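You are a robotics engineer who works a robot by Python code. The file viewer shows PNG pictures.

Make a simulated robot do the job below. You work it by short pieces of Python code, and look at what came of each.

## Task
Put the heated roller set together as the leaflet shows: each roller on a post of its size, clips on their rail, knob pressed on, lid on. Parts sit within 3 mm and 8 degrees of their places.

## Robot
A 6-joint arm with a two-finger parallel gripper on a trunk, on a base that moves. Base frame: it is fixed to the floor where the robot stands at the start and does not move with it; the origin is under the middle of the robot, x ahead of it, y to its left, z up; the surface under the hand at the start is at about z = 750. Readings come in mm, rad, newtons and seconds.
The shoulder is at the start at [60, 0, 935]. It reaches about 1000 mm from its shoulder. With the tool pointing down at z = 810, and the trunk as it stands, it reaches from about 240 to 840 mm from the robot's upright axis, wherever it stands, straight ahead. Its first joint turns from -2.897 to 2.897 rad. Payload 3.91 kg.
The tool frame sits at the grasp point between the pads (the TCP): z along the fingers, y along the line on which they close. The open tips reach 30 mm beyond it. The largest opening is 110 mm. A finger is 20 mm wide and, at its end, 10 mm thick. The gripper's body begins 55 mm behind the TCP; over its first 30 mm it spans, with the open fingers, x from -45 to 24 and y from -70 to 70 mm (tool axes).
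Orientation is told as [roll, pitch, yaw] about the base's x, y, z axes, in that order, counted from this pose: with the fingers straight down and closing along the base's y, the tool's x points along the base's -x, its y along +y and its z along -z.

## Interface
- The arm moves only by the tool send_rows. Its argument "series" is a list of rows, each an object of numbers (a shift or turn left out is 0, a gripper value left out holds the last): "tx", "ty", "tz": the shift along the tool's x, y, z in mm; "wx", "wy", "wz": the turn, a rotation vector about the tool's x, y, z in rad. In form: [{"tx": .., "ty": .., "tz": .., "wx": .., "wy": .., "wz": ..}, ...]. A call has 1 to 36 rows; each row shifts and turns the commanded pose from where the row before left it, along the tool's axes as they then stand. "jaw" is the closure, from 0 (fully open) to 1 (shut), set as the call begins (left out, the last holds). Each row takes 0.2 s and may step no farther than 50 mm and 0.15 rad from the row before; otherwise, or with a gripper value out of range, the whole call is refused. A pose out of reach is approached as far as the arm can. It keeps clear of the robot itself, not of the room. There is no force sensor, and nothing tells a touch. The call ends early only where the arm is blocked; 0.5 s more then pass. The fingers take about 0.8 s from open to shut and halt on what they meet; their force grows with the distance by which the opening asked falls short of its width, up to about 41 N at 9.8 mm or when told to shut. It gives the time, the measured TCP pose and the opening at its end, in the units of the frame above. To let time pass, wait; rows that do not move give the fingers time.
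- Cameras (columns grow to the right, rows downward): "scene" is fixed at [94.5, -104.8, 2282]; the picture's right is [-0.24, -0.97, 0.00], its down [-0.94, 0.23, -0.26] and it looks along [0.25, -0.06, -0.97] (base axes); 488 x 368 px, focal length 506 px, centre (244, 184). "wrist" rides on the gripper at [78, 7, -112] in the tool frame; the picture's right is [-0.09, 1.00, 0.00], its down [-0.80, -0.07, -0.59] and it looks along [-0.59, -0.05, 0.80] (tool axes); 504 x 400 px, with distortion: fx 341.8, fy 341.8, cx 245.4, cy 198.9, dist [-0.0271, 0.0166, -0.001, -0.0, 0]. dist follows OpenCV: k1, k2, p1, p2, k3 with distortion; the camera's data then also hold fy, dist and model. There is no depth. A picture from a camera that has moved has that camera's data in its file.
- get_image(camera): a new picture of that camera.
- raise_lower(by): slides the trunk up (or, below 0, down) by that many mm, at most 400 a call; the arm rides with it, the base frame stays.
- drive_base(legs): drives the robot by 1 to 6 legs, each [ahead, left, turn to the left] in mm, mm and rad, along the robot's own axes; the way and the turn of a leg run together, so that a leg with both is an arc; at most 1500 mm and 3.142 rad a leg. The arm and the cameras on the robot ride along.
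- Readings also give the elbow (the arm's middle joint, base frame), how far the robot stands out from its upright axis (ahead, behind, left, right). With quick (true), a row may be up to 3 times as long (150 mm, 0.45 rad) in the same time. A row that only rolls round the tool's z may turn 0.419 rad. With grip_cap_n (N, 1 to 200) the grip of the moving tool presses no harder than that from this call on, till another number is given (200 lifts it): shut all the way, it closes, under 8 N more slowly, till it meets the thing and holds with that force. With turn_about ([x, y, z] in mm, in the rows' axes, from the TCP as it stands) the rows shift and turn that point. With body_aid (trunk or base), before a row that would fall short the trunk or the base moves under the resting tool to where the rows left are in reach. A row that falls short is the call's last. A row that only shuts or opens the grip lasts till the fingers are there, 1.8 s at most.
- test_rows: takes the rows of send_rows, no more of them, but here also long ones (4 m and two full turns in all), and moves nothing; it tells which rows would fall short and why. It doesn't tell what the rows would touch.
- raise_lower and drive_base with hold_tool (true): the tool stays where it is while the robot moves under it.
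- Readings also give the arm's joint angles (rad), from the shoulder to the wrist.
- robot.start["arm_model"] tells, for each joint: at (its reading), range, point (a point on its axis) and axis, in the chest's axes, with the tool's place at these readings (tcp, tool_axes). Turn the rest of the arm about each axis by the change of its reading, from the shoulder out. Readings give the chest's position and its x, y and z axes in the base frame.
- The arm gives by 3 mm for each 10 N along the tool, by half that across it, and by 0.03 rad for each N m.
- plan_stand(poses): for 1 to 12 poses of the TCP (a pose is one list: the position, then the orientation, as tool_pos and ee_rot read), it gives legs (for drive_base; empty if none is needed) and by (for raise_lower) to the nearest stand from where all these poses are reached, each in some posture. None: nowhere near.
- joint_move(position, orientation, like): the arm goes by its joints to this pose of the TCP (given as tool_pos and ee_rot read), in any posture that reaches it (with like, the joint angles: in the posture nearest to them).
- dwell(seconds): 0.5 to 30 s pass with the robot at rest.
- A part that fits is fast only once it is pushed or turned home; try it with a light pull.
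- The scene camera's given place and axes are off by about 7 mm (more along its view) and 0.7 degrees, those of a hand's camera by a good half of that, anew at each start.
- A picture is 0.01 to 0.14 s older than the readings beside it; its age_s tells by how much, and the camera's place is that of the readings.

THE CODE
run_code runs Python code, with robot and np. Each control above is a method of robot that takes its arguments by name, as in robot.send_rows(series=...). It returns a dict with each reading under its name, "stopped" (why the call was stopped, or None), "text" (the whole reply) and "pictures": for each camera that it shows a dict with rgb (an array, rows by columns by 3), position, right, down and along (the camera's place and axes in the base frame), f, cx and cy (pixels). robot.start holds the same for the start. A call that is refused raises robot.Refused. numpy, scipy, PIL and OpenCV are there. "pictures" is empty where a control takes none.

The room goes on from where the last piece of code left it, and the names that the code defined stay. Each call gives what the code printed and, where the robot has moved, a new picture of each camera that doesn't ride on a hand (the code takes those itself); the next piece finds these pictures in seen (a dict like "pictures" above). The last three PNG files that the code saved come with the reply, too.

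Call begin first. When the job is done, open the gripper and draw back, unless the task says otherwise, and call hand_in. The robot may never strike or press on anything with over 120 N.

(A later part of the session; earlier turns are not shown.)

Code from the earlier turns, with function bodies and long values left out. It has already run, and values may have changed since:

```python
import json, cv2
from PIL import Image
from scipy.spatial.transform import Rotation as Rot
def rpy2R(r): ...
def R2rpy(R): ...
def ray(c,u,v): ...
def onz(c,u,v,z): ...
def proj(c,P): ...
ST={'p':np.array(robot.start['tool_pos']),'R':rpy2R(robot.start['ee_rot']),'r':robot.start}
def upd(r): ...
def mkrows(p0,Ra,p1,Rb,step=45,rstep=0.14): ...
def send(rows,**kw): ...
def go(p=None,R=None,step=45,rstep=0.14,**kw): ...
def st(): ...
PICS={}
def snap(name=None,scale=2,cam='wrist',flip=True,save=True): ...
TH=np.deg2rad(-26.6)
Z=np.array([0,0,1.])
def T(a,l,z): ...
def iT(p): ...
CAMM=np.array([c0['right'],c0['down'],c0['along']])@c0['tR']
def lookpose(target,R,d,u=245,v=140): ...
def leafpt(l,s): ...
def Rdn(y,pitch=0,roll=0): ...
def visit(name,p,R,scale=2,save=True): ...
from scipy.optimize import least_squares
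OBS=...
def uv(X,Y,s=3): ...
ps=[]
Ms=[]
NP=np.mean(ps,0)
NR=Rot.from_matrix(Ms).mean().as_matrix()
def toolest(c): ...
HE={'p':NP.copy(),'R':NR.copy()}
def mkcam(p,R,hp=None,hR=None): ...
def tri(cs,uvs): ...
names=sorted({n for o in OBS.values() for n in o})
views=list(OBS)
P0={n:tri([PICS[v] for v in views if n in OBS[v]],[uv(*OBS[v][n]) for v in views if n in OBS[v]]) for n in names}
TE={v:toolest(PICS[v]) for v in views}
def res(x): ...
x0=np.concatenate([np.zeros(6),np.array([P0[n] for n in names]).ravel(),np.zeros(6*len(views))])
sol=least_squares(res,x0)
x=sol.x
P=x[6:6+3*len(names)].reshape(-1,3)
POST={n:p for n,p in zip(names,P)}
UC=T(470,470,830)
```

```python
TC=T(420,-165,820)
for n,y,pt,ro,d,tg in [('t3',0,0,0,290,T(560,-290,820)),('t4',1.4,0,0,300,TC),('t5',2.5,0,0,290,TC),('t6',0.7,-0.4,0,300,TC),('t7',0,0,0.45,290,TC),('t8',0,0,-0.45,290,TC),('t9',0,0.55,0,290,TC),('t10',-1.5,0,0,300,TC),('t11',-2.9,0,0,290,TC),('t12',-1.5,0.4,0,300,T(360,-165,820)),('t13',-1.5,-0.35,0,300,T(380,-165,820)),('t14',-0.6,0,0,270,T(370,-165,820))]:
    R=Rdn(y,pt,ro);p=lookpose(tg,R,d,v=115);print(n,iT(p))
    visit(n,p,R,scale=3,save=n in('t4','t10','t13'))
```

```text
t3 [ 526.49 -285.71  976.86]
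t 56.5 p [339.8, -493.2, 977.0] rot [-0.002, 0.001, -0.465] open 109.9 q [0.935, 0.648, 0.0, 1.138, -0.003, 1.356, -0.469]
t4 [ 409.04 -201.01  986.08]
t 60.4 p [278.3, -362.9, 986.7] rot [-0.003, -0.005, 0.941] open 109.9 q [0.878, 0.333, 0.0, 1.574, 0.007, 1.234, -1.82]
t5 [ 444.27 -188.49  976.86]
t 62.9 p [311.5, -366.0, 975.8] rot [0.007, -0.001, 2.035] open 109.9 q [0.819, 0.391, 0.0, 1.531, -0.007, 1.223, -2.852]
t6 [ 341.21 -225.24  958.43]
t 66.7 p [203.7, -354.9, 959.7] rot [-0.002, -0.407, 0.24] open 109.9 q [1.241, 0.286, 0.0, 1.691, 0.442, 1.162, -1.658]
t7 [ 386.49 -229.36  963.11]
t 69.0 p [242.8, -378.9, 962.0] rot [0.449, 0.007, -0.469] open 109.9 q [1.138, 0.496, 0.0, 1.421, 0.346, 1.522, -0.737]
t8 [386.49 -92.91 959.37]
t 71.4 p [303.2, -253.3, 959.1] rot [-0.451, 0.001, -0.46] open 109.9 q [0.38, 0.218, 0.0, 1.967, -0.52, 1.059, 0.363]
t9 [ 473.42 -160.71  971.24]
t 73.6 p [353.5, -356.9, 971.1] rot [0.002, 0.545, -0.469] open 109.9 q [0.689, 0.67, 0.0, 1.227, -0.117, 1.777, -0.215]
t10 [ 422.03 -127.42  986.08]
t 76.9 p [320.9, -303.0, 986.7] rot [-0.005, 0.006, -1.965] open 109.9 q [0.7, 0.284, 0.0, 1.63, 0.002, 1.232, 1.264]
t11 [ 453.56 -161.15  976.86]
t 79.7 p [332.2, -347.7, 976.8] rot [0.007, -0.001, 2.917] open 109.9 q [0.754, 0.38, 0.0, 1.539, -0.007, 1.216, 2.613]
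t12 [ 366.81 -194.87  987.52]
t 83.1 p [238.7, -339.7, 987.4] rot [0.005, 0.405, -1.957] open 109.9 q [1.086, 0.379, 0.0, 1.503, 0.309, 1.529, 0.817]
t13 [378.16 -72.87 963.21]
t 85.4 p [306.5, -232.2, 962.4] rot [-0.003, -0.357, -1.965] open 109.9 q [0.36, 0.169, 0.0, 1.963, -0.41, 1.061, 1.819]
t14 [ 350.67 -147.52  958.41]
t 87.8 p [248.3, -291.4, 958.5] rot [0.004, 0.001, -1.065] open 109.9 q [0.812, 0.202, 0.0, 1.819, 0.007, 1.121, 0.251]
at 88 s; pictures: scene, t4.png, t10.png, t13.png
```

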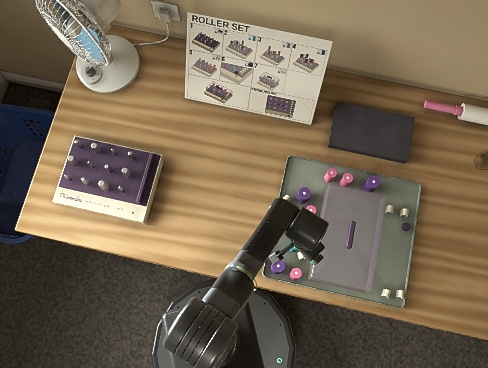

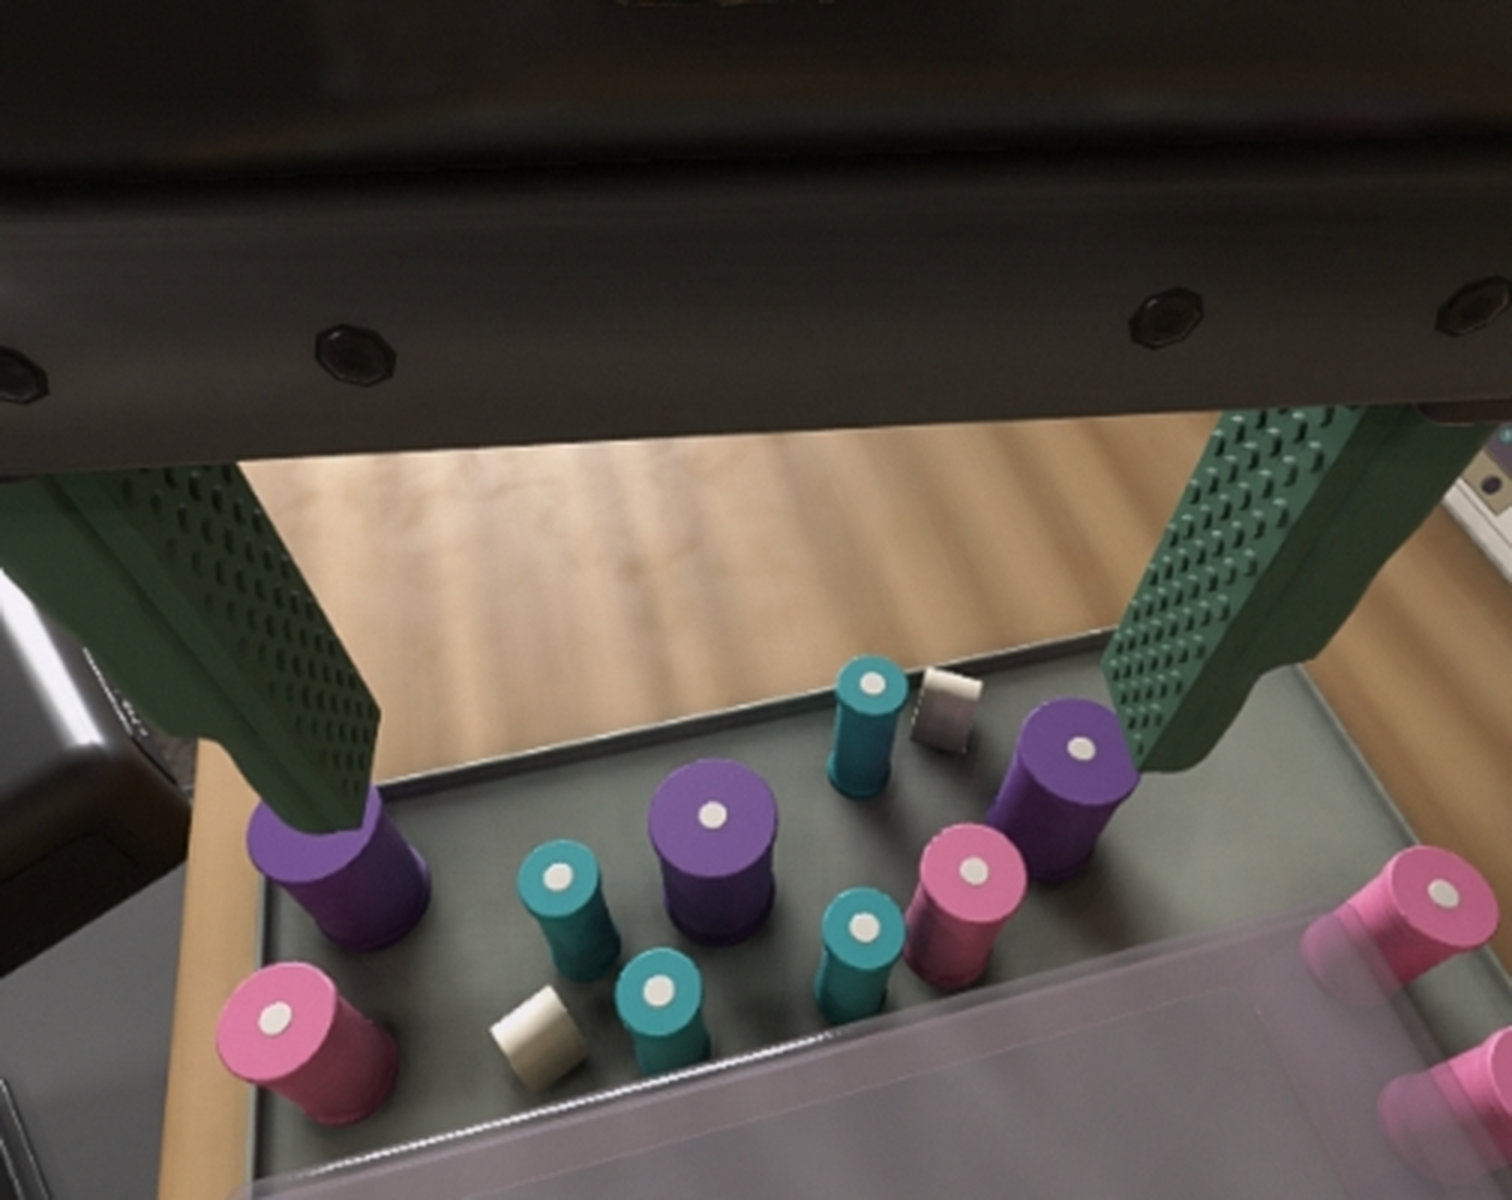

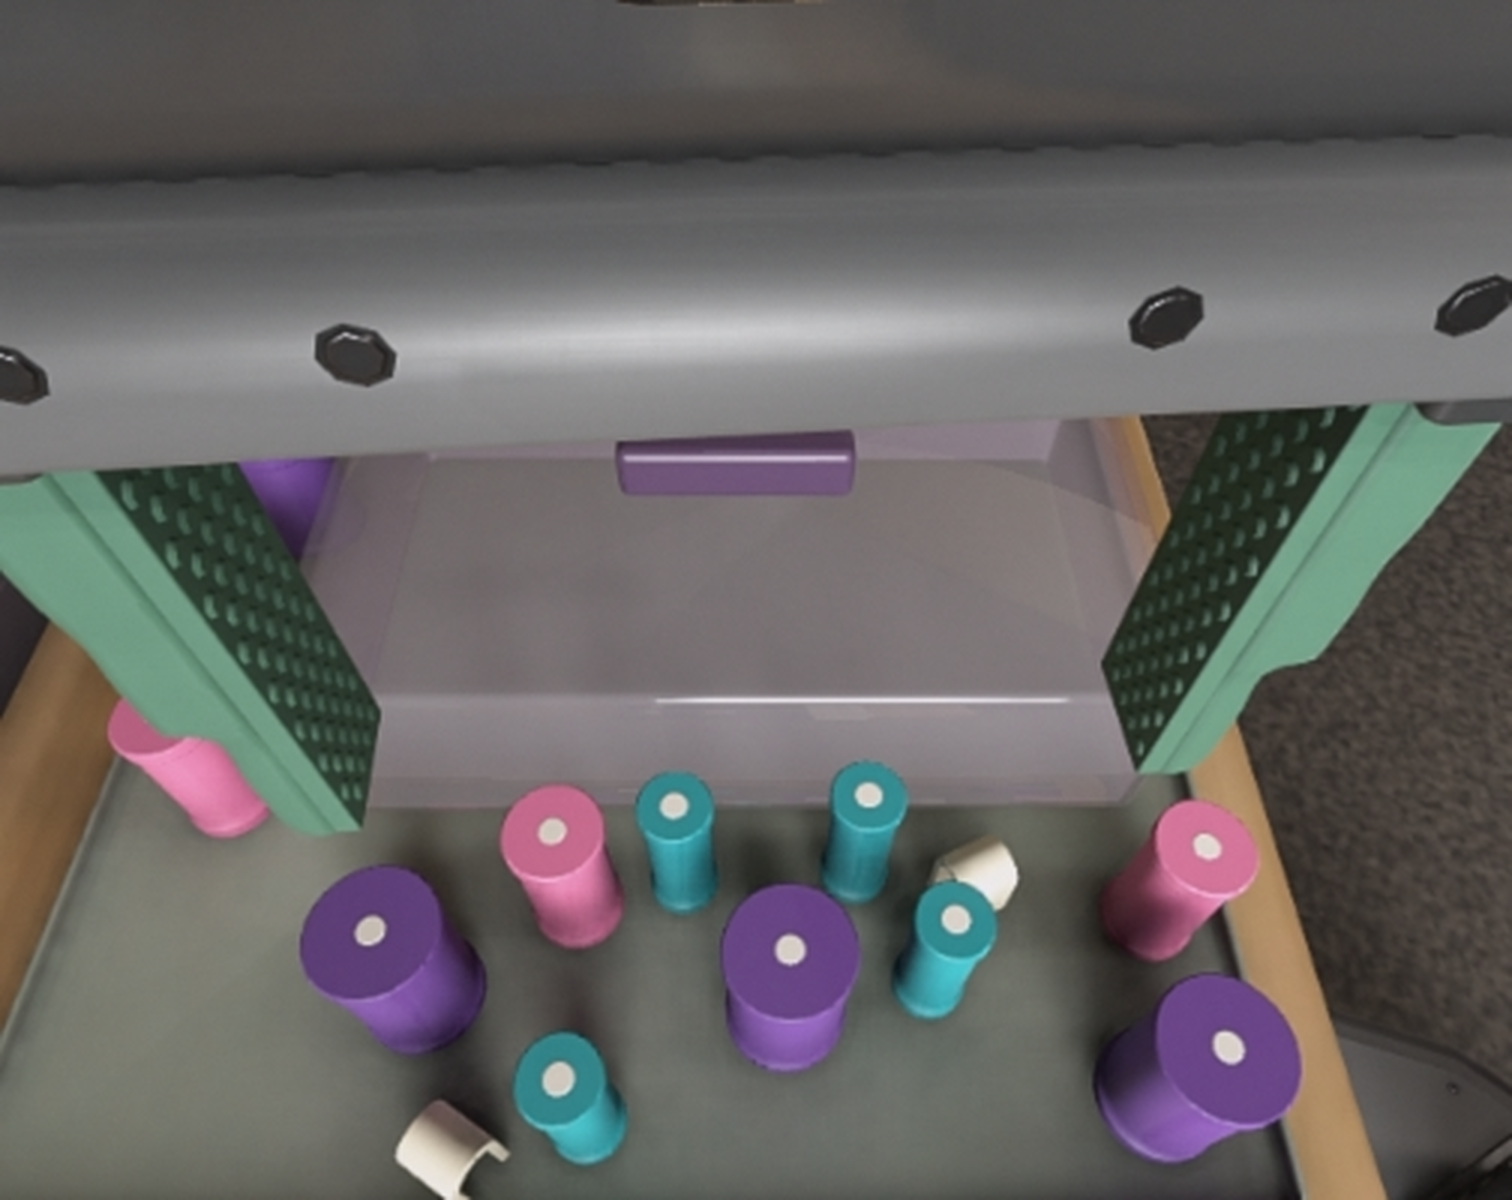

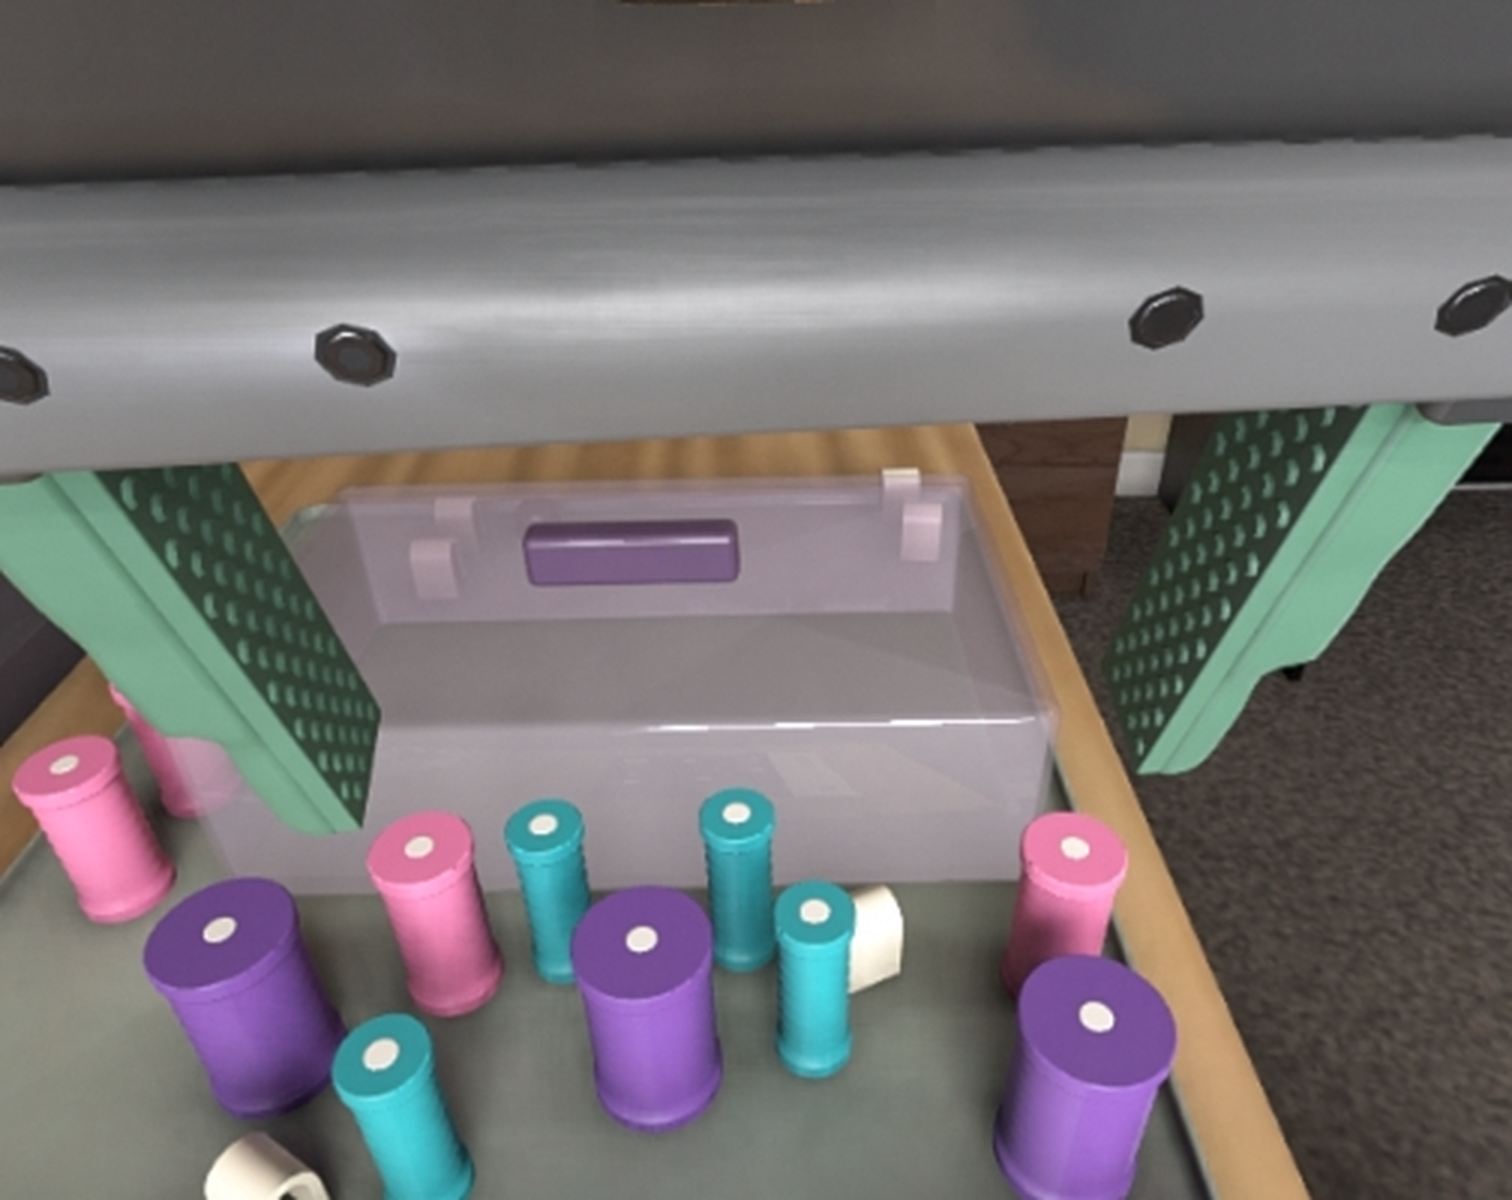

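```python
def cam(k):
    c=PICS[k] if isinstance(k,str) else k
    p,R=toolest(c);cc=mkcam(p,R);cc['rgb']=c['rgb'];cc['tp']=p;cc['tR']=R
    return cc
def dots(rgb):
    im=rgb.astype(float);mn=im.min(2);mx=im.max(2)
    m=((mn>150)&((mx-mn)<45)).astype(np.uint8)
    n,lab,stt,cen=cv2.connectedComponentsWithStats(m)
    out=[]
    for i in range(1,n):
        if not 15<stt[i,4]<900: continue
        mk=(lab==i).astype(np.uint8)
        d2=cv2.dilate(mk,np.ones((5,5),np.uint8));d3=cv2.dilate(mk,np.ones((7,7),np.uint8))
        ring=(d3>0)&(d2==0)
        sat=((mx-mn)/(mx+1))[ring]
        if np.percentile(sat,10)<0.25: continue
        col=np.median(im[ring],0)
        if im[ring].std(0).max()>16: continue
        ch=int(np.argmin(col))
        lum=im@np.array([.3,.59,.11])
        hi=np.percentile(lum[mk>0],60);lo=np.median(lum[ring])
        w=np.clip((lum-lo)/(hi-lo),0,1);w=np.clip((w-0.2)/0.6,0,1)*d2
        ys,xs=np.mgrid[:400,:504]
        out.append((np.array([(w*xs).sum()/w.sum()+.5,(w*ys).sum()/w.sum()+.5]),w.sum(),col))
    return out
init={'T1':('t0',649,700),'T2':('t0',869,759),'T3':('t0',897,933),'T4':('t0',788,1014),'K1':('t0',836,662),'K2':('t10',1207,846),'K3':('t1',547,705),'K4':('t1',693,707),'V1':('t0',746,546),'V2':('t0',753,868),'V3':('t10',1229,1047),'V4':('t1',913,679)}
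ROL={n:onz(cam(k),*uv(X,Y),822) for n,(k,X,Y) in init.items()}
DO={}
for k in ['t%d'%i for i in range(15)]:
    c=cam(k);ds=dots(c['rgb']);DO[k]={}
    for n,p in ROL.items():
        q=proj(c,p)[0]
        for d in ds:
            if np.linalg.norm(d[0]-q)<9: DO[k][n]=d[0]
    print(k,len(ds),list(DO[k]))
def BA(obs,P0,sig,extra=None):
    views=[v for v in obs if obs[v]];names=list(P0);TE={v:toolest(PICS[v]) for v in views}
    def res(x):
        hp=NP+x[:3];hR=NR@Rot.from_rotvec(x[3:6]/1000).as_matrix()
        out=[x[:3]/3,x[3:6]/7]
        P=x[6:6+3*len(names)].reshape(-1,3);dv=x[6+3*len(names):].reshape(-1,6)
        for v,d in zip(views,dv):
            p,R=TE[v];c=mkcam(p+d[:3],R@Rot.from_rotvec(d[3:]/1000).as_matrix(),hp,hR)
            ns=list(obs[v]);q=proj(c,P[[names.index(n) for n in ns]])
            out.append(((q-np.array([obs[v][n] for n in ns]))/sig[v]).ravel())
            out.append(d[:3]/0.6);out.append(d[3:]/1.5)
        return np.concatenate(out)
    x0=np.concatenate([np.zeros(6),np.array([P0[n] for n in names]).ravel(),np.zeros(6*len(views))])
    sol=least_squares(res,x0,loss='soft_l1',f_scale=2);x=sol.x
    print('cost',sol.cost,len(sol.fun),'he',x[:6],np.sqrt(np.diag(np.linalg.inv(sol.jac.T@sol.jac)))[:6])
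    P=x[6:6+3*len(names)].reshape(-1,3)
    return x[:6],dict(zip(names,P)),dict(zip(views,x[6+3*len(names):].reshape(-1,6)))
obs=dict(DO);sig={k:0.15 for k in DO}
for v in OBS: obs[v]={n:uv(*q) for n,q in OBS[v].items()};sig[v]=0.4
he,PP,DV=BA(obs,{**ROL,**POST},sig)
for n,p in PP.items():print(n,iT(p))
for v,d in DV.items():print(v,d)
```

```text
t0 7 ['T1', 'T2', 'T3', 'T4', 'K1', 'V1', 'V2']
t1 6 ['T1', 'K1', 'K3', 'K4', 'V1', 'V4']
t2 1 ['T2']
t3 4 ['K3', 'K4', 'V1', 'V4']
t4 9 ['T1', 'T2', 'T3', 'T4', 'K1', 'K3', 'V1', 'V2']
t5 9 ['T1', 'T2', 'T3', 'T4', 'K1', 'K2', 'V1', 'V2', 'V3']
t6 9 ['T1', 'T2', 'T3', 'T4', 'K1', 'K4', 'V1', 'V2']
t7 7 ['T1', 'T2', 'T3', 'T4', 'K1', 'V1', 'V2']
t8 7 ['T1', 'T2', 'T3', 'T4', 'K1', 'V1', 'V2']
t9 7 ['T1', 'T2', 'T3', 'T4', 'K1', 'V1', 'V2']
t10 9 ['T1', 'T2', 'T3', 'T4', 'K1', 'K2', 'V1', 'V2', 'V3']
t11 8 ['T1', 'T2', 'T3', 'T4', 'K1', 'K2', 'V2', 'V3']
t12 8 ['T1', 'T2', 'T3', 'T4', 'K2', 'V1', 'V2', 'V3']
t13 10 ['T1', 'T2', 'T3', 'T4', 'K1', 'K2', 'K3', 'V1', 'V2', 'V3']
t14 7 ['T2', 'T3', 'T4', 'K1', 'K2', 'V1', 'V2']
cost 67.66458923877619 470 he [-3.85 -2.84  5.03 -0.24 -7.53 -9.61] [0.39 0.34 0.87 0.96 1.31 1.45]
T1 [ 470.54 -110.25  813.88]
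T2 [ 444.6  -185.08  813.91]
T3 [ 386.76 -188.22  813.89]
T4 [ 364.96 -150.4   813.85]
K1 [ 479.66 -177.13  813.87]
K2 [ 288.87 -171.07  813.86]
K3 [ 606.9  -216.32  814.01]
K4 [ 602.62 -266.62  813.83]
V1 [ 525.98 -148.26  813.91]
V2 [ 411.21 -142.49  813.83]
V3 [ 297.69 -116.02  813.84]
V4 [ 607.51 -344.65  813.89]
b0 [523.69 554.02 841.75]
b1 [523.62 498.17 842.8 ]
b2 [523.5  442.76 841.74]
b3 [523.43 387.2  841.97]
f0 [416.26 554.3  842.09]
f1 [416.07 498.31 842.71]
f2 [416.18 442.73 843.04]
f3 [416.22 387.46 842.38]
m0 [469.95 553.85 842.4 ]
m1 [469.61 498.34 842.47]
m2 [469.66 442.99 842.08]
m3 [469.62 387.33 842.87]
t0 [ 0.43 -0.17  0.75  0.12 -0.69 -0.3 ]
t1 [-0.26 -0.34  0.21  0.47  0.17 -0.22]
t2 [-0.19  0.37  0.09 -0.27  0.43 -0.65]
t3 [ 0.42  0.19  0.12 -0.53 -0.25  0.24]
t4 [ 0.12  0.36 -0.7  -0.31  0.15 -0.16]
t5 [-0.36 -0.11 -0.3  -0.58 -0.01 -0.12]
t6 [-0.14 -0.4  -0.49  0.1   1.37  0.67]
t7 [ 0.36 -0.08  0.09 -0.2  -0.29  0.79]
t8 [ 0.74 -0.24 -0.13 -0.16 -0.62  0.51]
t9 [-0.4   0.1   0.18  0.47  0.49 -0.93]
t10 [-0.56 -0.76  0.64  0.1  -1.02  0.17]
t11 [ 0.27  0.05 -0.37  0.    0.48 -0.08]
t12 [-0.22  0.4   0.08  0.61  0.5  -0.64]
t13 [ 0.14  0.17 -0.49 -0.43  0.45  0.98]
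t14 [-0.27  0.36  0.34 -0.11  0.18 -0.3 ]
u0 [-0.08 -0.03 -0.05  0.25 -0.76 -0.49]
u1 [-0.08  0.2  -0.87 -0.58  0.45  0.26]
u2 [ 0.34 -0.6   0.52  1.47  0.12  0.23]
u3 [-0.05  0.39 -0.05 -0.37 -0.74 -0.2 ]
u4 [-0.43 -0.39  0.86  0.14 -0.43 -0.24]
u7 [ 0.3   0.39 -0.4   0.35  0.09  0.34]
at 88 s; pictures: none, as the robot has not moved
```

```python
HE['p']=NP+he[:3];HE['R']=NR@Rot.from_rotvec(he[3:6]/1000).as_matrix()
ROL={n:PP[n] for n in ROL};POST={n:PP[n] for n in POST}
def cam(k):
    c=PICS[k] if isinstance(k,str) else k
    p,R=toolest(c)
    if isinstance(k,str) and k in DV: d=DV[k];p=p+d[:3];R=R@Rot.from_rotvec(d[3:]/1000).as_matrix()
    cc=mkcam(p,R);cc['rgb']=c['rgb'];cc['tp']=p;cc['tR']=R
    return cc
CT=mkcam(np.zeros(3),np.eye(3))
def onplane(c,q,n,d):
    r=ray(c,*q);n=np.array(n,float);return c['position']+r*(d-c['position']@n)/(r@n)
print('fingers')
for X,Y,y in [(380,715,55),(362,828,55),(1102,663,-55),(1140,771,-55),(238,463,55),(1220,412,-55),(100,470,55),(1368,405,-55)]:
    print(onplane(CT,uv(X,Y),[0,1,0],y))
def tr(*o,s=3):
    cs=[cam(k) for k,_,_ in o];qs=[uv(X,Y,s) for _,X,Y in o];P=tri(cs,qs)
    return iT(P),np.array([np.linalg.norm(proj(c,P)[0]-q) for c,q in zip(cs,qs)])
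print('deckFL',tr(('u0',288,1102),('u1',317,1084),('u2',497,595),('u3',823,530)))
print('deckFR',tr(('u0',1243,1019),('u1',1205,1010),('u7',916,558)))
print('shaft',tr(('u0',1163,1133),('u1',1121,1116),('u3',308,1038),('u4',448,685),('u7',1000,622)))
print('railF l',tr(('u0',1147,993),('u1',1135,1010),('u3',372,1116),('u4',414,752)))
print('railF r',tr(('u0',1195,990),('u1',1165,1008),('u3',345,1150),('u4',384,753)))
print('railB l',tr(('u0',1032,566),('u1',1062,520),('u2',1243,1079),('u7',484,592)))
print('railB r',tr(('u0',1060,565),('u1',1093,518),('u2',1262,1110),('u7',487,572)))
for n,k,X1,Y1,X2,Y2 in [('T4','t0',750,1014,823,1014),('V2','t0',697,870,809,870),('K1','t0',794,664,879,664),('K3','t1',504,706,590,706)]:
    c=cam(k);print(n,np.linalg.norm(onz(c,*uv(X1,Y1),813.5)-onz(c,*uv(X2,Y2),813.5)))
print('lid corner bottom',tr(('t13',378,623),('t10',430,457),('t1',998,806),('t2',620,490)))
print('lid top BL',tr(('t1',530,806),('t13',165,738),('t4',1330,905)))
print('lid top BR',tr(('t1',1056,773),('t13',340,488)))
print('leafcorner',tr(('leaf3',1203,1003),('leaf0',809*1.5,606*1.5)))
```

```text
fingers
[-6.98 55.   26.26]
[10.92 55.   26.49]
[ -8.22 -55.    26.9 ]
[ 11.02 -55.    25.89]
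[ -7.95  55.   -25.87]
[ -8.91 -55.   -25.07]
[ 10.41  55.   -43.87]
[ 10.38 -55.   -43.88]
deckFL (array([387.24, 584.38, 793.14]), array([0.82, 0.34, 0.76, 0.6 ]))
deckFR (array([386.9 , 308.09, 792.14]), array([0.25, 0.14, 0.26]))
shaft (array([358.84, 341.65, 796.3 ]), array([1.22, 0.96, 1.39, 0.56, 0.62]))
railF l (array([392.18, 337.66, 808.73]), array([3.81, 1.27, 1.42, 1.27]))
railF r (array([391.95, 327.4 , 809.72]), array([0.21, 0.53, 0.49, 0.23]))
railB l (array([547.47, 337.1 , 808.9 ]), array([1.  , 1.02, 1.93, 0.74]))
railB r (array([547.28, 327.57, 809.49]), array([0.39, 0.57, 0.87, 0.65]))
T4 23.271095993387032
V2 37.16281898533329
K1 30.290617976738226
K3 29.621166834322736
lid corner bottom (array([ 567.31, -381.15,  758.01]), array([0.82, 0.72, 1.64, 1.55]))
lid top BL (array([ 568.57, -213.55,  825.5 ]), array([2.14, 1.09, 2.86]))
lid top BR (array([ 569.28, -384.7 ,  828.95]), array([0.96, 0.71]))
leafcorner (array([ 742.83, -112.91,  783.09]), array([0.92, 0.44]))
at 88 s; pictures: none, as the robot has not moved
```

```python
for X,Y in [(1140,771),(1185,768),(1215,752),(1255,680),(1270,668),(1315,657),(1370,575),(1490,425),(362,828),(310,832),(275,815),(222,745),(165,735),(85,650),(0,565)]:
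    print(onplane(CT,uv(X,Y),[1,0,0],10))
def crop(c,P,half,scale,lines=(),pts=(),name=None,grid=False):
    """flipped zoom about 3D point or pixel P, with 3D polylines"""
    c=cam(c) if isinstance(c,str) else c
    q=proj(c,P)[0] if len(P)==3 else np.array(P,float)
    hw,hh=(half,half) if np.isscalar(half) else half
    X0=int(round(504-q[0]-hw));Y0=int(round(400-q[1]-hh))
    im=Image.fromarray(c['rgb']).rotate(180).crop((X0,Y0,X0+2*hw,Y0+2*hh)).resize((2*hw*scale,2*hh*scale),Image.BICUBIC)
    im=np.array(im).copy()
    def f(P): 
        q=proj(c,np.array(P));return np.stack([(504-q[:,0]-X0)*scale-.5,(400-q[:,1]-Y0)*scale-.5],1)
    for ln in lines:
        col=(0,255,0)
        if isinstance(ln,tuple): ln,col=ln
        cv2.polylines(im,[np.round(f(ln)*16).astype(np.int32)],False,col,1,cv2.LINE_AA,4)
    for p in pts:
        cv2.circle(im,tuple(np.round(f(p)[0]*16).astype(int)),32,(255,0,0),-1,cv2.LINE_AA,4)
    if name: Image.fromarray(im).save(name+'.png');CR[name]=(c,X0,Y0,scale)
    return im
CR={}
def cuv(name,X,Y):
    c,X0,Y0,s=CR[name];return np.array([504-X0-X/s,400-Y0-Y/s])
def tile(ims,name,cols=3):
    h=max(i.shape[0] for i in ims);w=max(i.shape[1] for i in ims);rows=(len(ims)+cols-1)//cols
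    o=np.zeros((rows*h,cols*w,3),np.uint8)
    for k,i in enumerate(ims):o[k//cols*h:k//cols*h+i.shape[0],k%cols*w:k%cols*w+i.shape[1]]=i
    Image.fromarray(o).save(name+'.png')
def circ(p,r,R=np.eye(3),n=48):
    t=np.linspace(0,2*np.pi,n+1);return np.array(p)+r*(np.outer(np.cos(t),R[:,0])+np.outer(np.sin(t),R[:,1]))
def box(c,sx,sy,z0,z1,yaw=0):
    ax=np.array([np.cos(TH+yaw),np.sin(TH+yaw),0]);ay=np.array([-ax[1],ax[0],0]);c=np.array([c[0],c[1],0])
    cs=[c+i*sx/2*ax+j*sy/2*ay for i,j in[(1,1),(1,-1),(-1,-1),(-1,1),(1,1)]]
    def dense(pp): return np.concatenate([np.linspace(a,b,8) for a,b in zip(pp[:-1],pp[1:])])
    return [dense([q+z*Z for q in cs]) for z in(z0,z1)]+[np.array([q+z0*Z,q+z1*Z]) for q in cs[:4]]
LC=T(425,-300,835)
for n,y,pt,d in [('l0',-1.57,0.2,330),('l1',0,0.2,330),('l2',1.57,0.0,300)]:
    R=Rdn(y,pt);p=lookpose(LC,R,d,v=120);print(n,iT(p))
    visit(n,p,R,scale=3)
```

```text
[ 10.   -55.96  28.02]
[ 10.   -62.81  28.13]
[ 10.   -65.72  23.64]
[ 10.   -63.8    4.05]
[ 10.   -64.68   1.33]
[ 10.   -69.74  -0.6 ]
[ 10.   -68.59 -17.33]
[ 10.   -69.03 -40.18]
[10.   55.73 28.41]
[10.   62.96 28.54]
[10.   65.53 22.55]
[10.   64.5   3.09]
[10.   69.76 -0.07]
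[ 10.    69.69 -17.96]
[ 10.    70.05 -32.08]
l0 [ 431.22 -286.14 1033.68]
t 90.3 p [256.6, -447.3, 1034.3] rot [-0.006, 0.2, -2.032] open 109.9 q [1.091, 0.496, 0.0, 1.189, 0.159, 1.58, 0.932]
l1 [ 411.15 -293.77 1033.68]
t 93.5 p [235.7, -446.6, 1033.8] rot [0.003, 0.198, -0.47] open 109.9 q [1.016, 0.49, 0.0, 1.248, -0.101, 1.574, -0.539]
l2 [ 419.94 -341.15  999.45]
t 96.8 p [222.4, -494.2, 1000.6] rot [-0.004, 0.004, 1.106] open 109.9 q [1.124, 0.525, 0.0, 1.262, -0.003, 1.347, -2.229]
at 97 s; pictures: scene, l0.png, l1.png, l2.png
```

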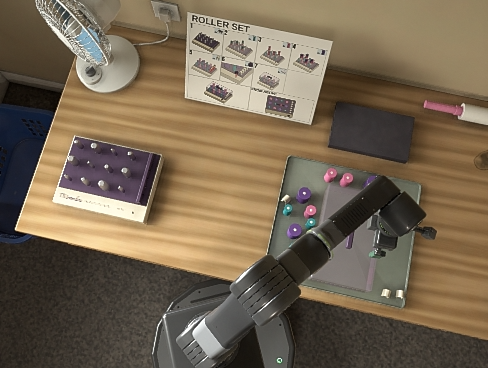

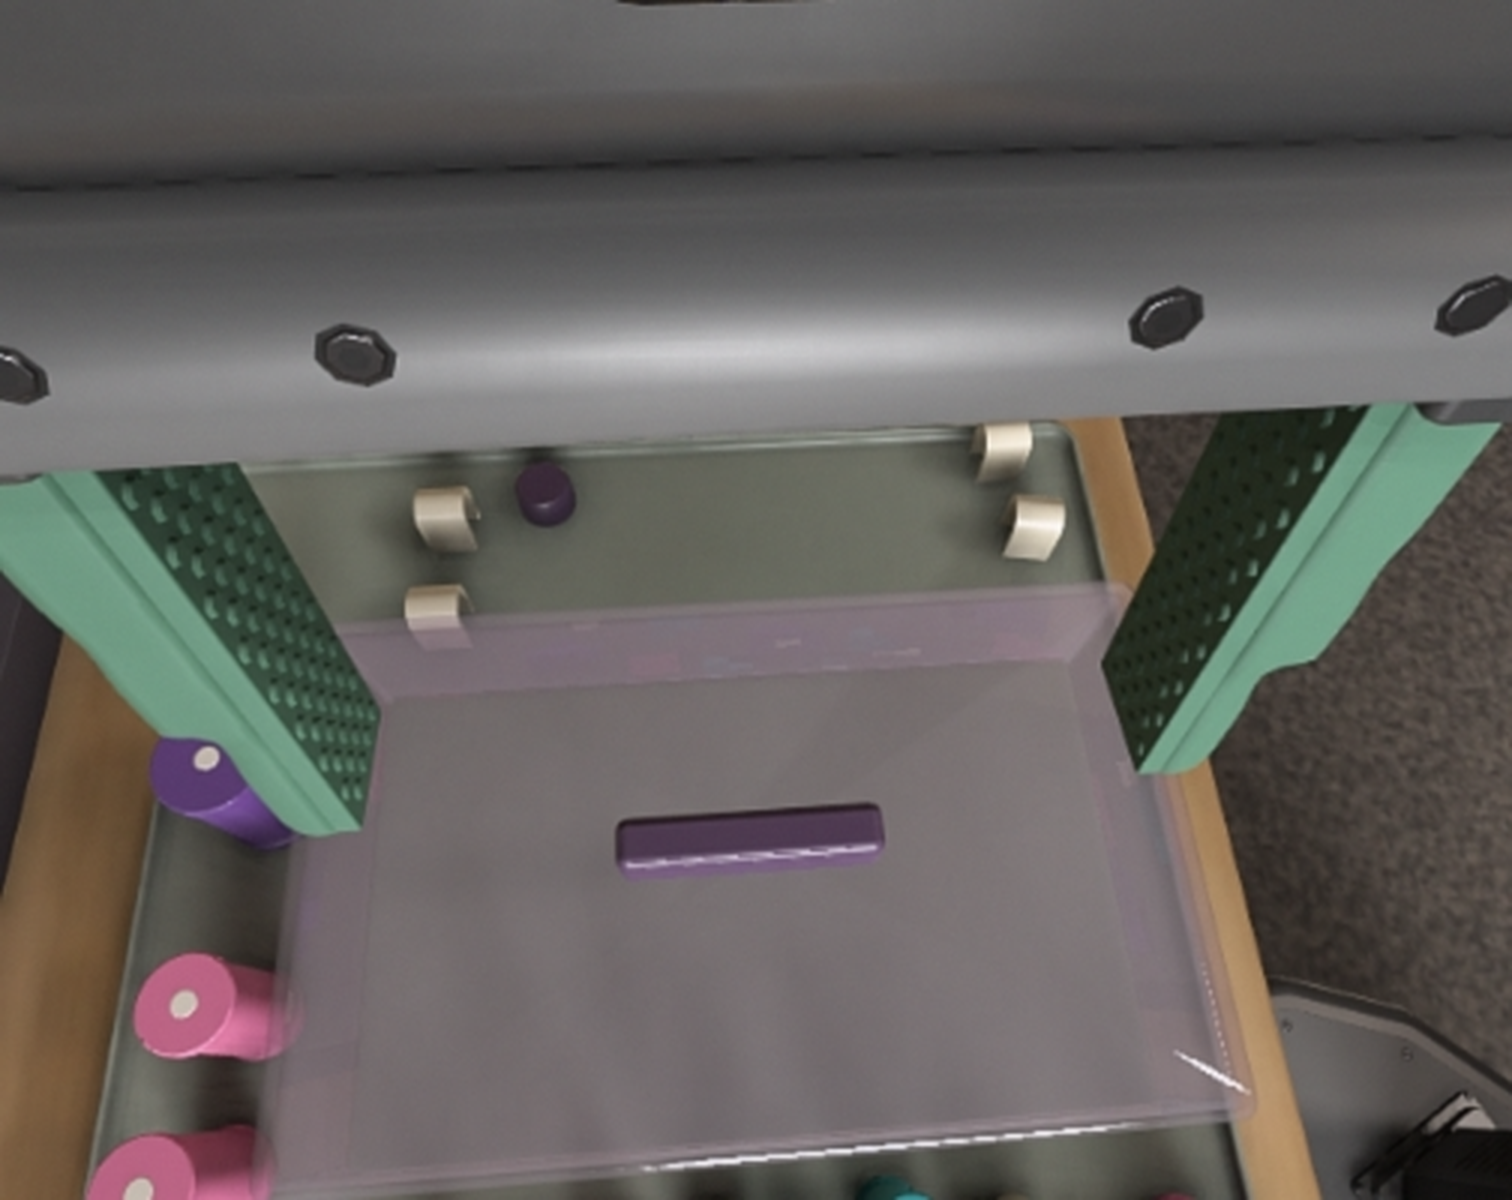

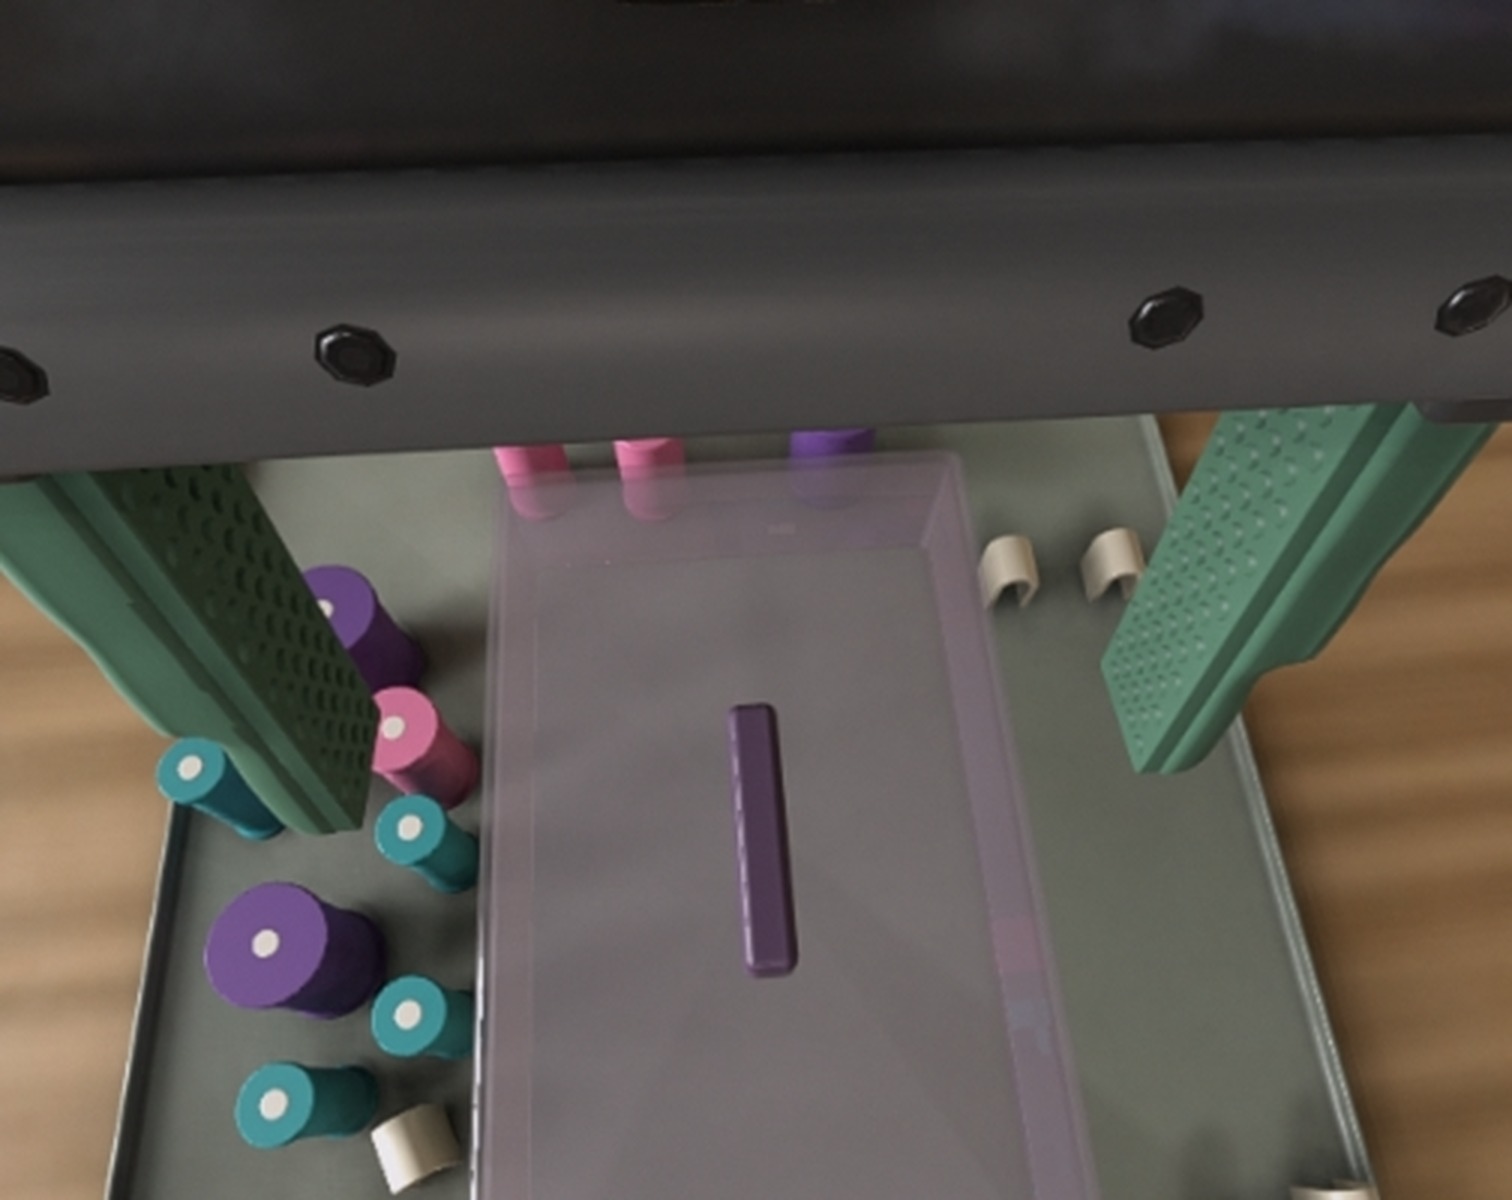

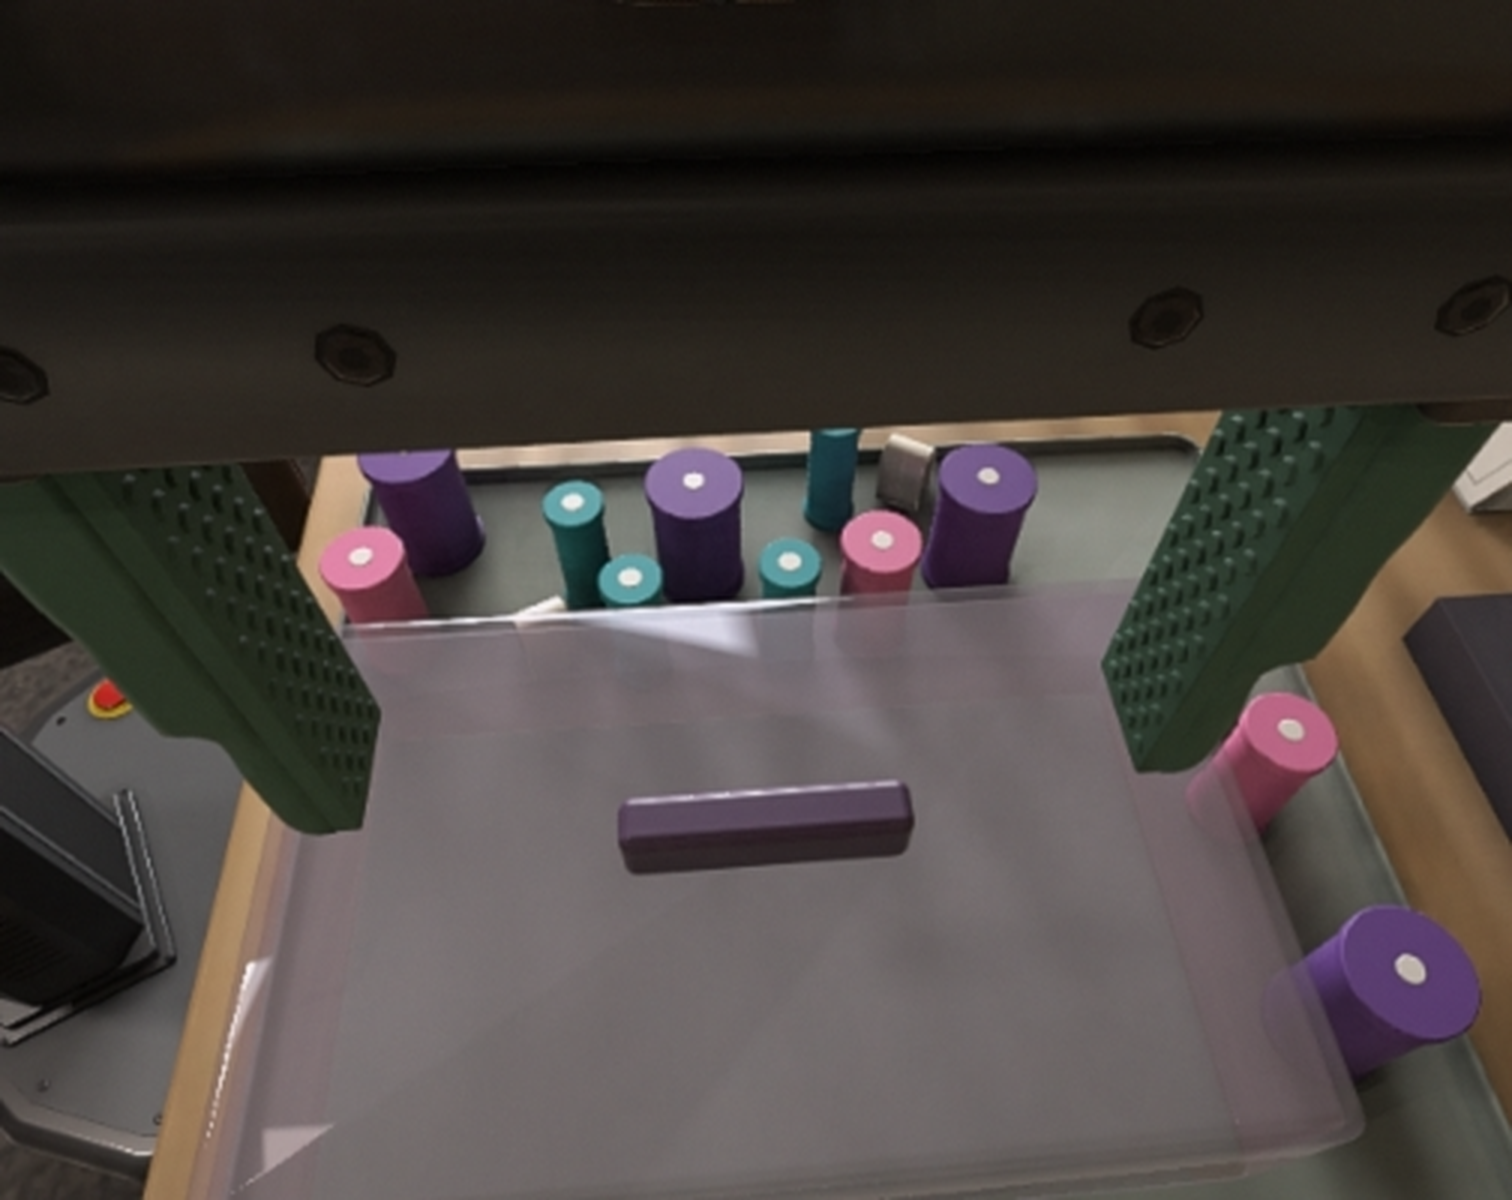

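```python
print('handle top far end',tr(('l0',618,843),('l1',752,706),('l2',908,800)))
print('handle top near end',tr(('l0',884,828),('l1',772,970),('l2',620,817)))
print('lid top FR',tr(('l0',1130,585),('t13',966,478)))
print('lid top FL',tr(('l0',1258,1115),('t13',1060,712),('l2',345,623)))
print('lid top BR',tr(('l1',961,451),('t1',1056,773),('t13',340,488),('l2',1366,1133)))
print('lid top BL',tr(('l1',502,476),('t1',530,806),('t13',165,738)))
print('lid bot inner BR',tr(('l1',922,546),('t1',998,806),('t13',378,623)))
print('lid bot inner FR',tr(('l0',1068,660),('t13',953,609),('t10',1050,458)))
LIDC=T(426.5,-299,0)
ims=[crop(k,(252,130),(240,125),2,lines=box(LIDC,284,172,754,827)+box(LIDC,76,14,827,845)) for k in['l0','l1','l2','t13','t1','t10']]
tile(ims,'a',2)
```

```text
handle top far end (array([ 465.12, -298.88,  852.82]), array([0.26, 0.52, 0.42]))
handle top near end (array([ 387.57, -298.19,  853.22]), array([0.23, 0.72, 0.84]))
lid top FR (array([ 284.62, -384.46,  827.2 ]), array([0.54, 0.42]))
lid top FL (array([ 288.89, -211.73,  830.7 ]), array([3.65, 3.63, 6.68]))
lid top BR (array([ 569.3 , -385.41,  828.44]), array([0.8 , 0.77, 0.96, 0.34]))
lid top BL (array([ 569.7 , -213.75,  826.86]), array([0.68, 0.97, 1.68]))
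lid bot inner BR (array([ 568.45, -382.99,  755.26]), array([0.73, 0.57, 0.44]))
lid bot inner FR (array([ 285.23, -384.46,  755.65]), array([0.23, 0.24, 0.48]))
at 97 s; pictures: a.png
```

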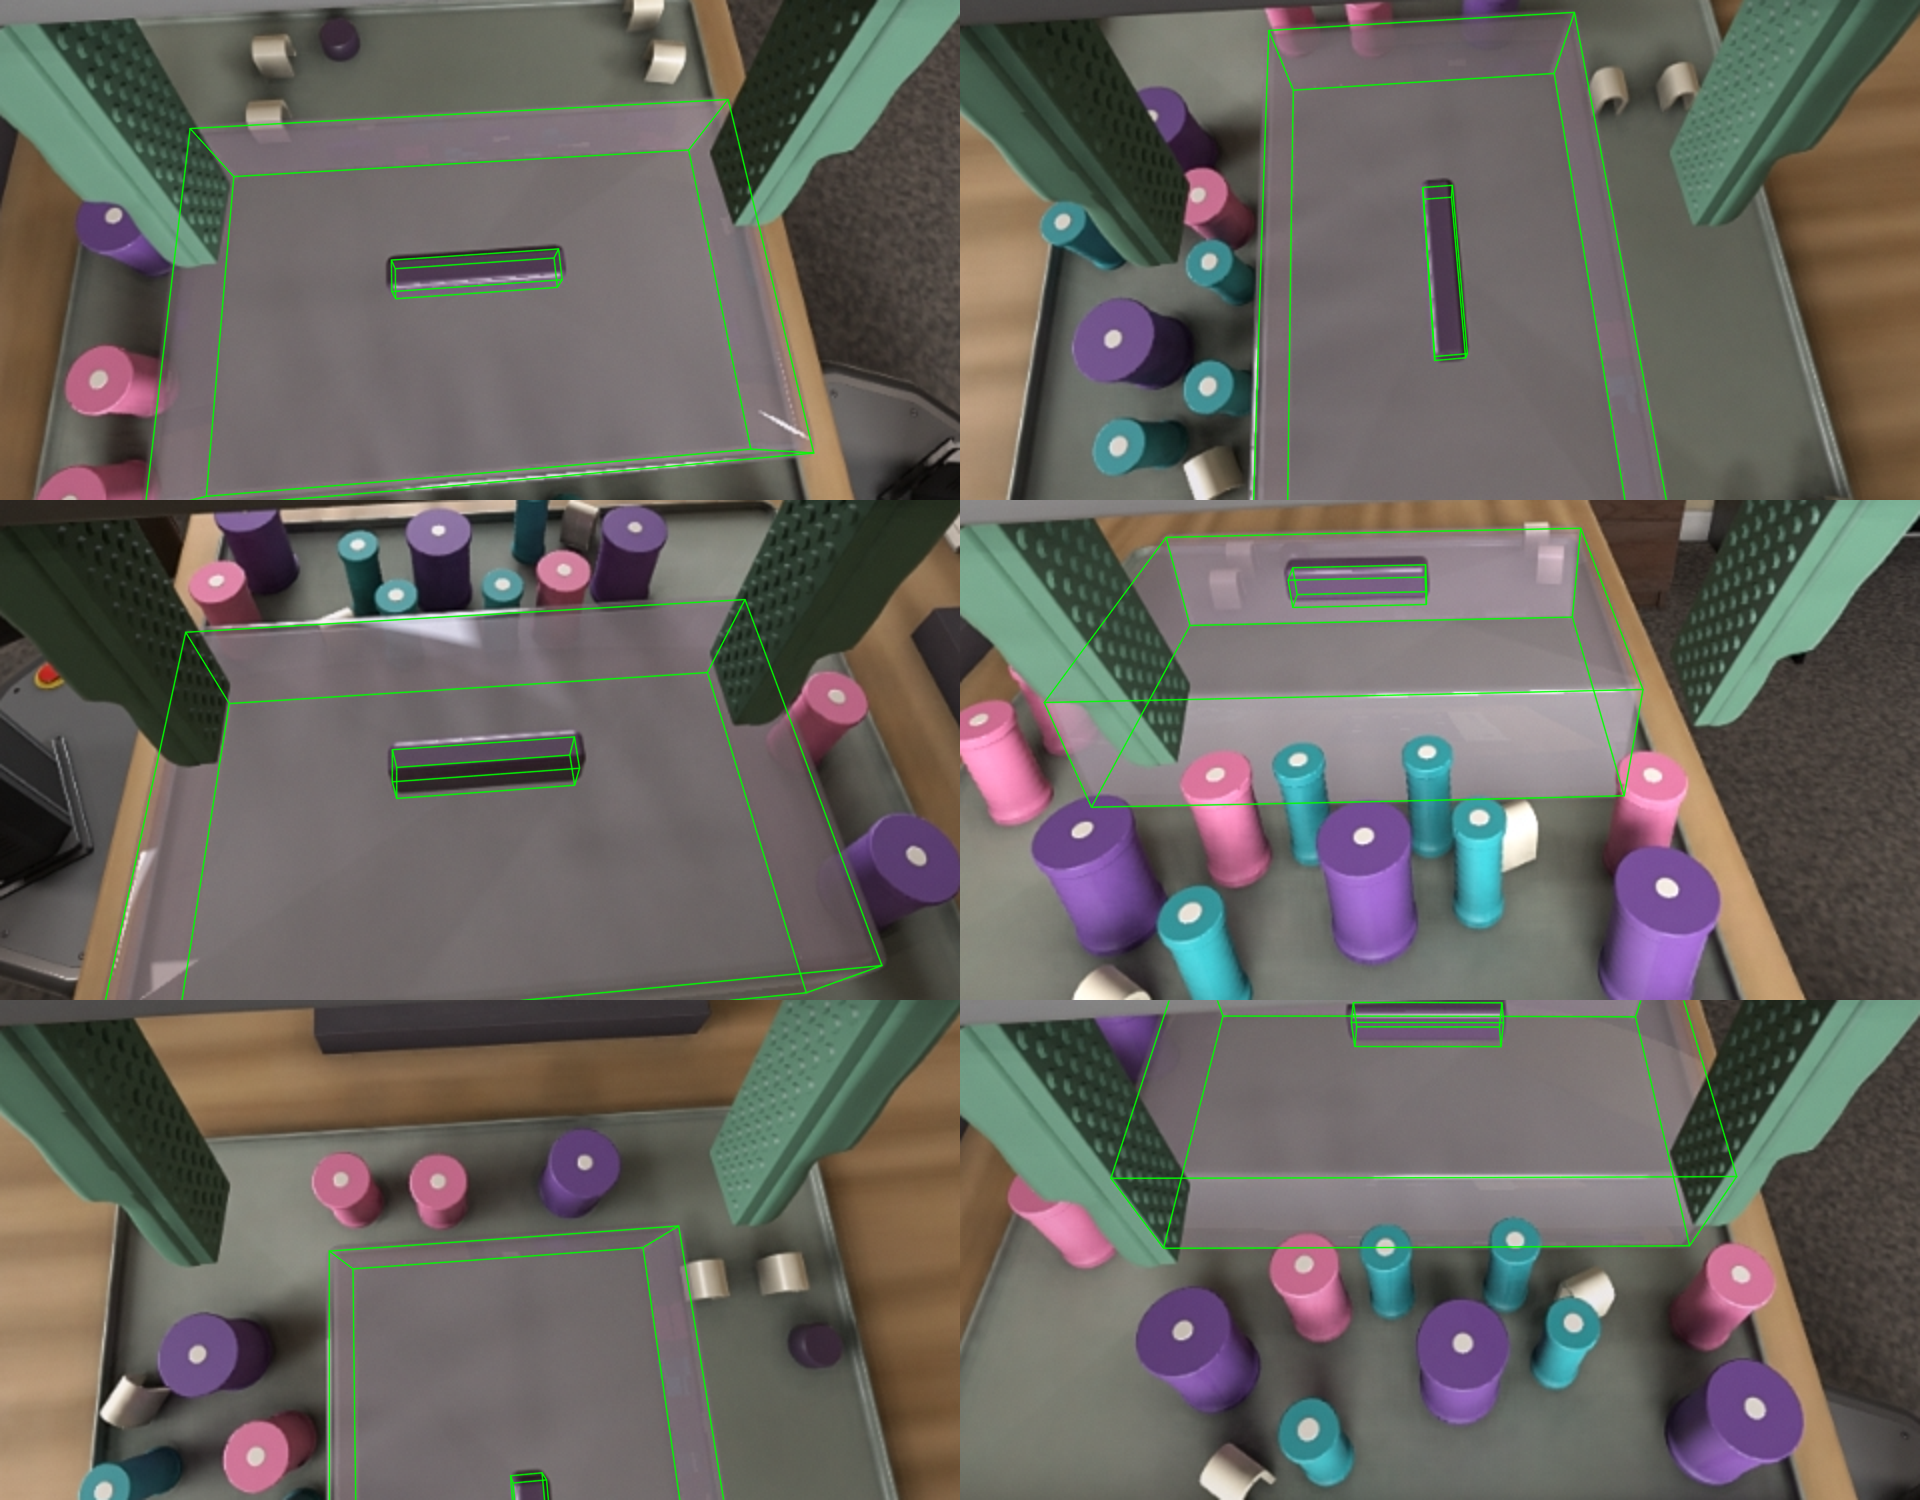

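```python
def jaw(w,cap=None,n=1):
    kw={}
    if cap is not None: kw['grip_cap_n']=cap
    r=upd(robot.send_rows(series=[dict(jaw=float(np.clip(1-w/110,0,1)))]+[dict(tx=0)]*(n-1),**kw));return r
def est():
    c=snap();p,R=toolest(c);ST['p']=p;ST['R']=R;return c
def settle(p,R,tol=0.9,n=3):
    for i in range(n):
        est();e=np.array(p)-ST['p'];er=Rot.from_matrix(ST['R'].T@R).magnitude()
        if np.linalg.norm(e)<tol and er<0.004: break
        go(p,R)
    return e
try:
    r=robot.send_rows(series=[dict(tx=0,jaw=0.6)]);print(r['text'])
except Exception as e: print(e)
```

```text
a row must be an object with the names that the interface gives
at 97 s; pictures: none, as the robot has not moved
```

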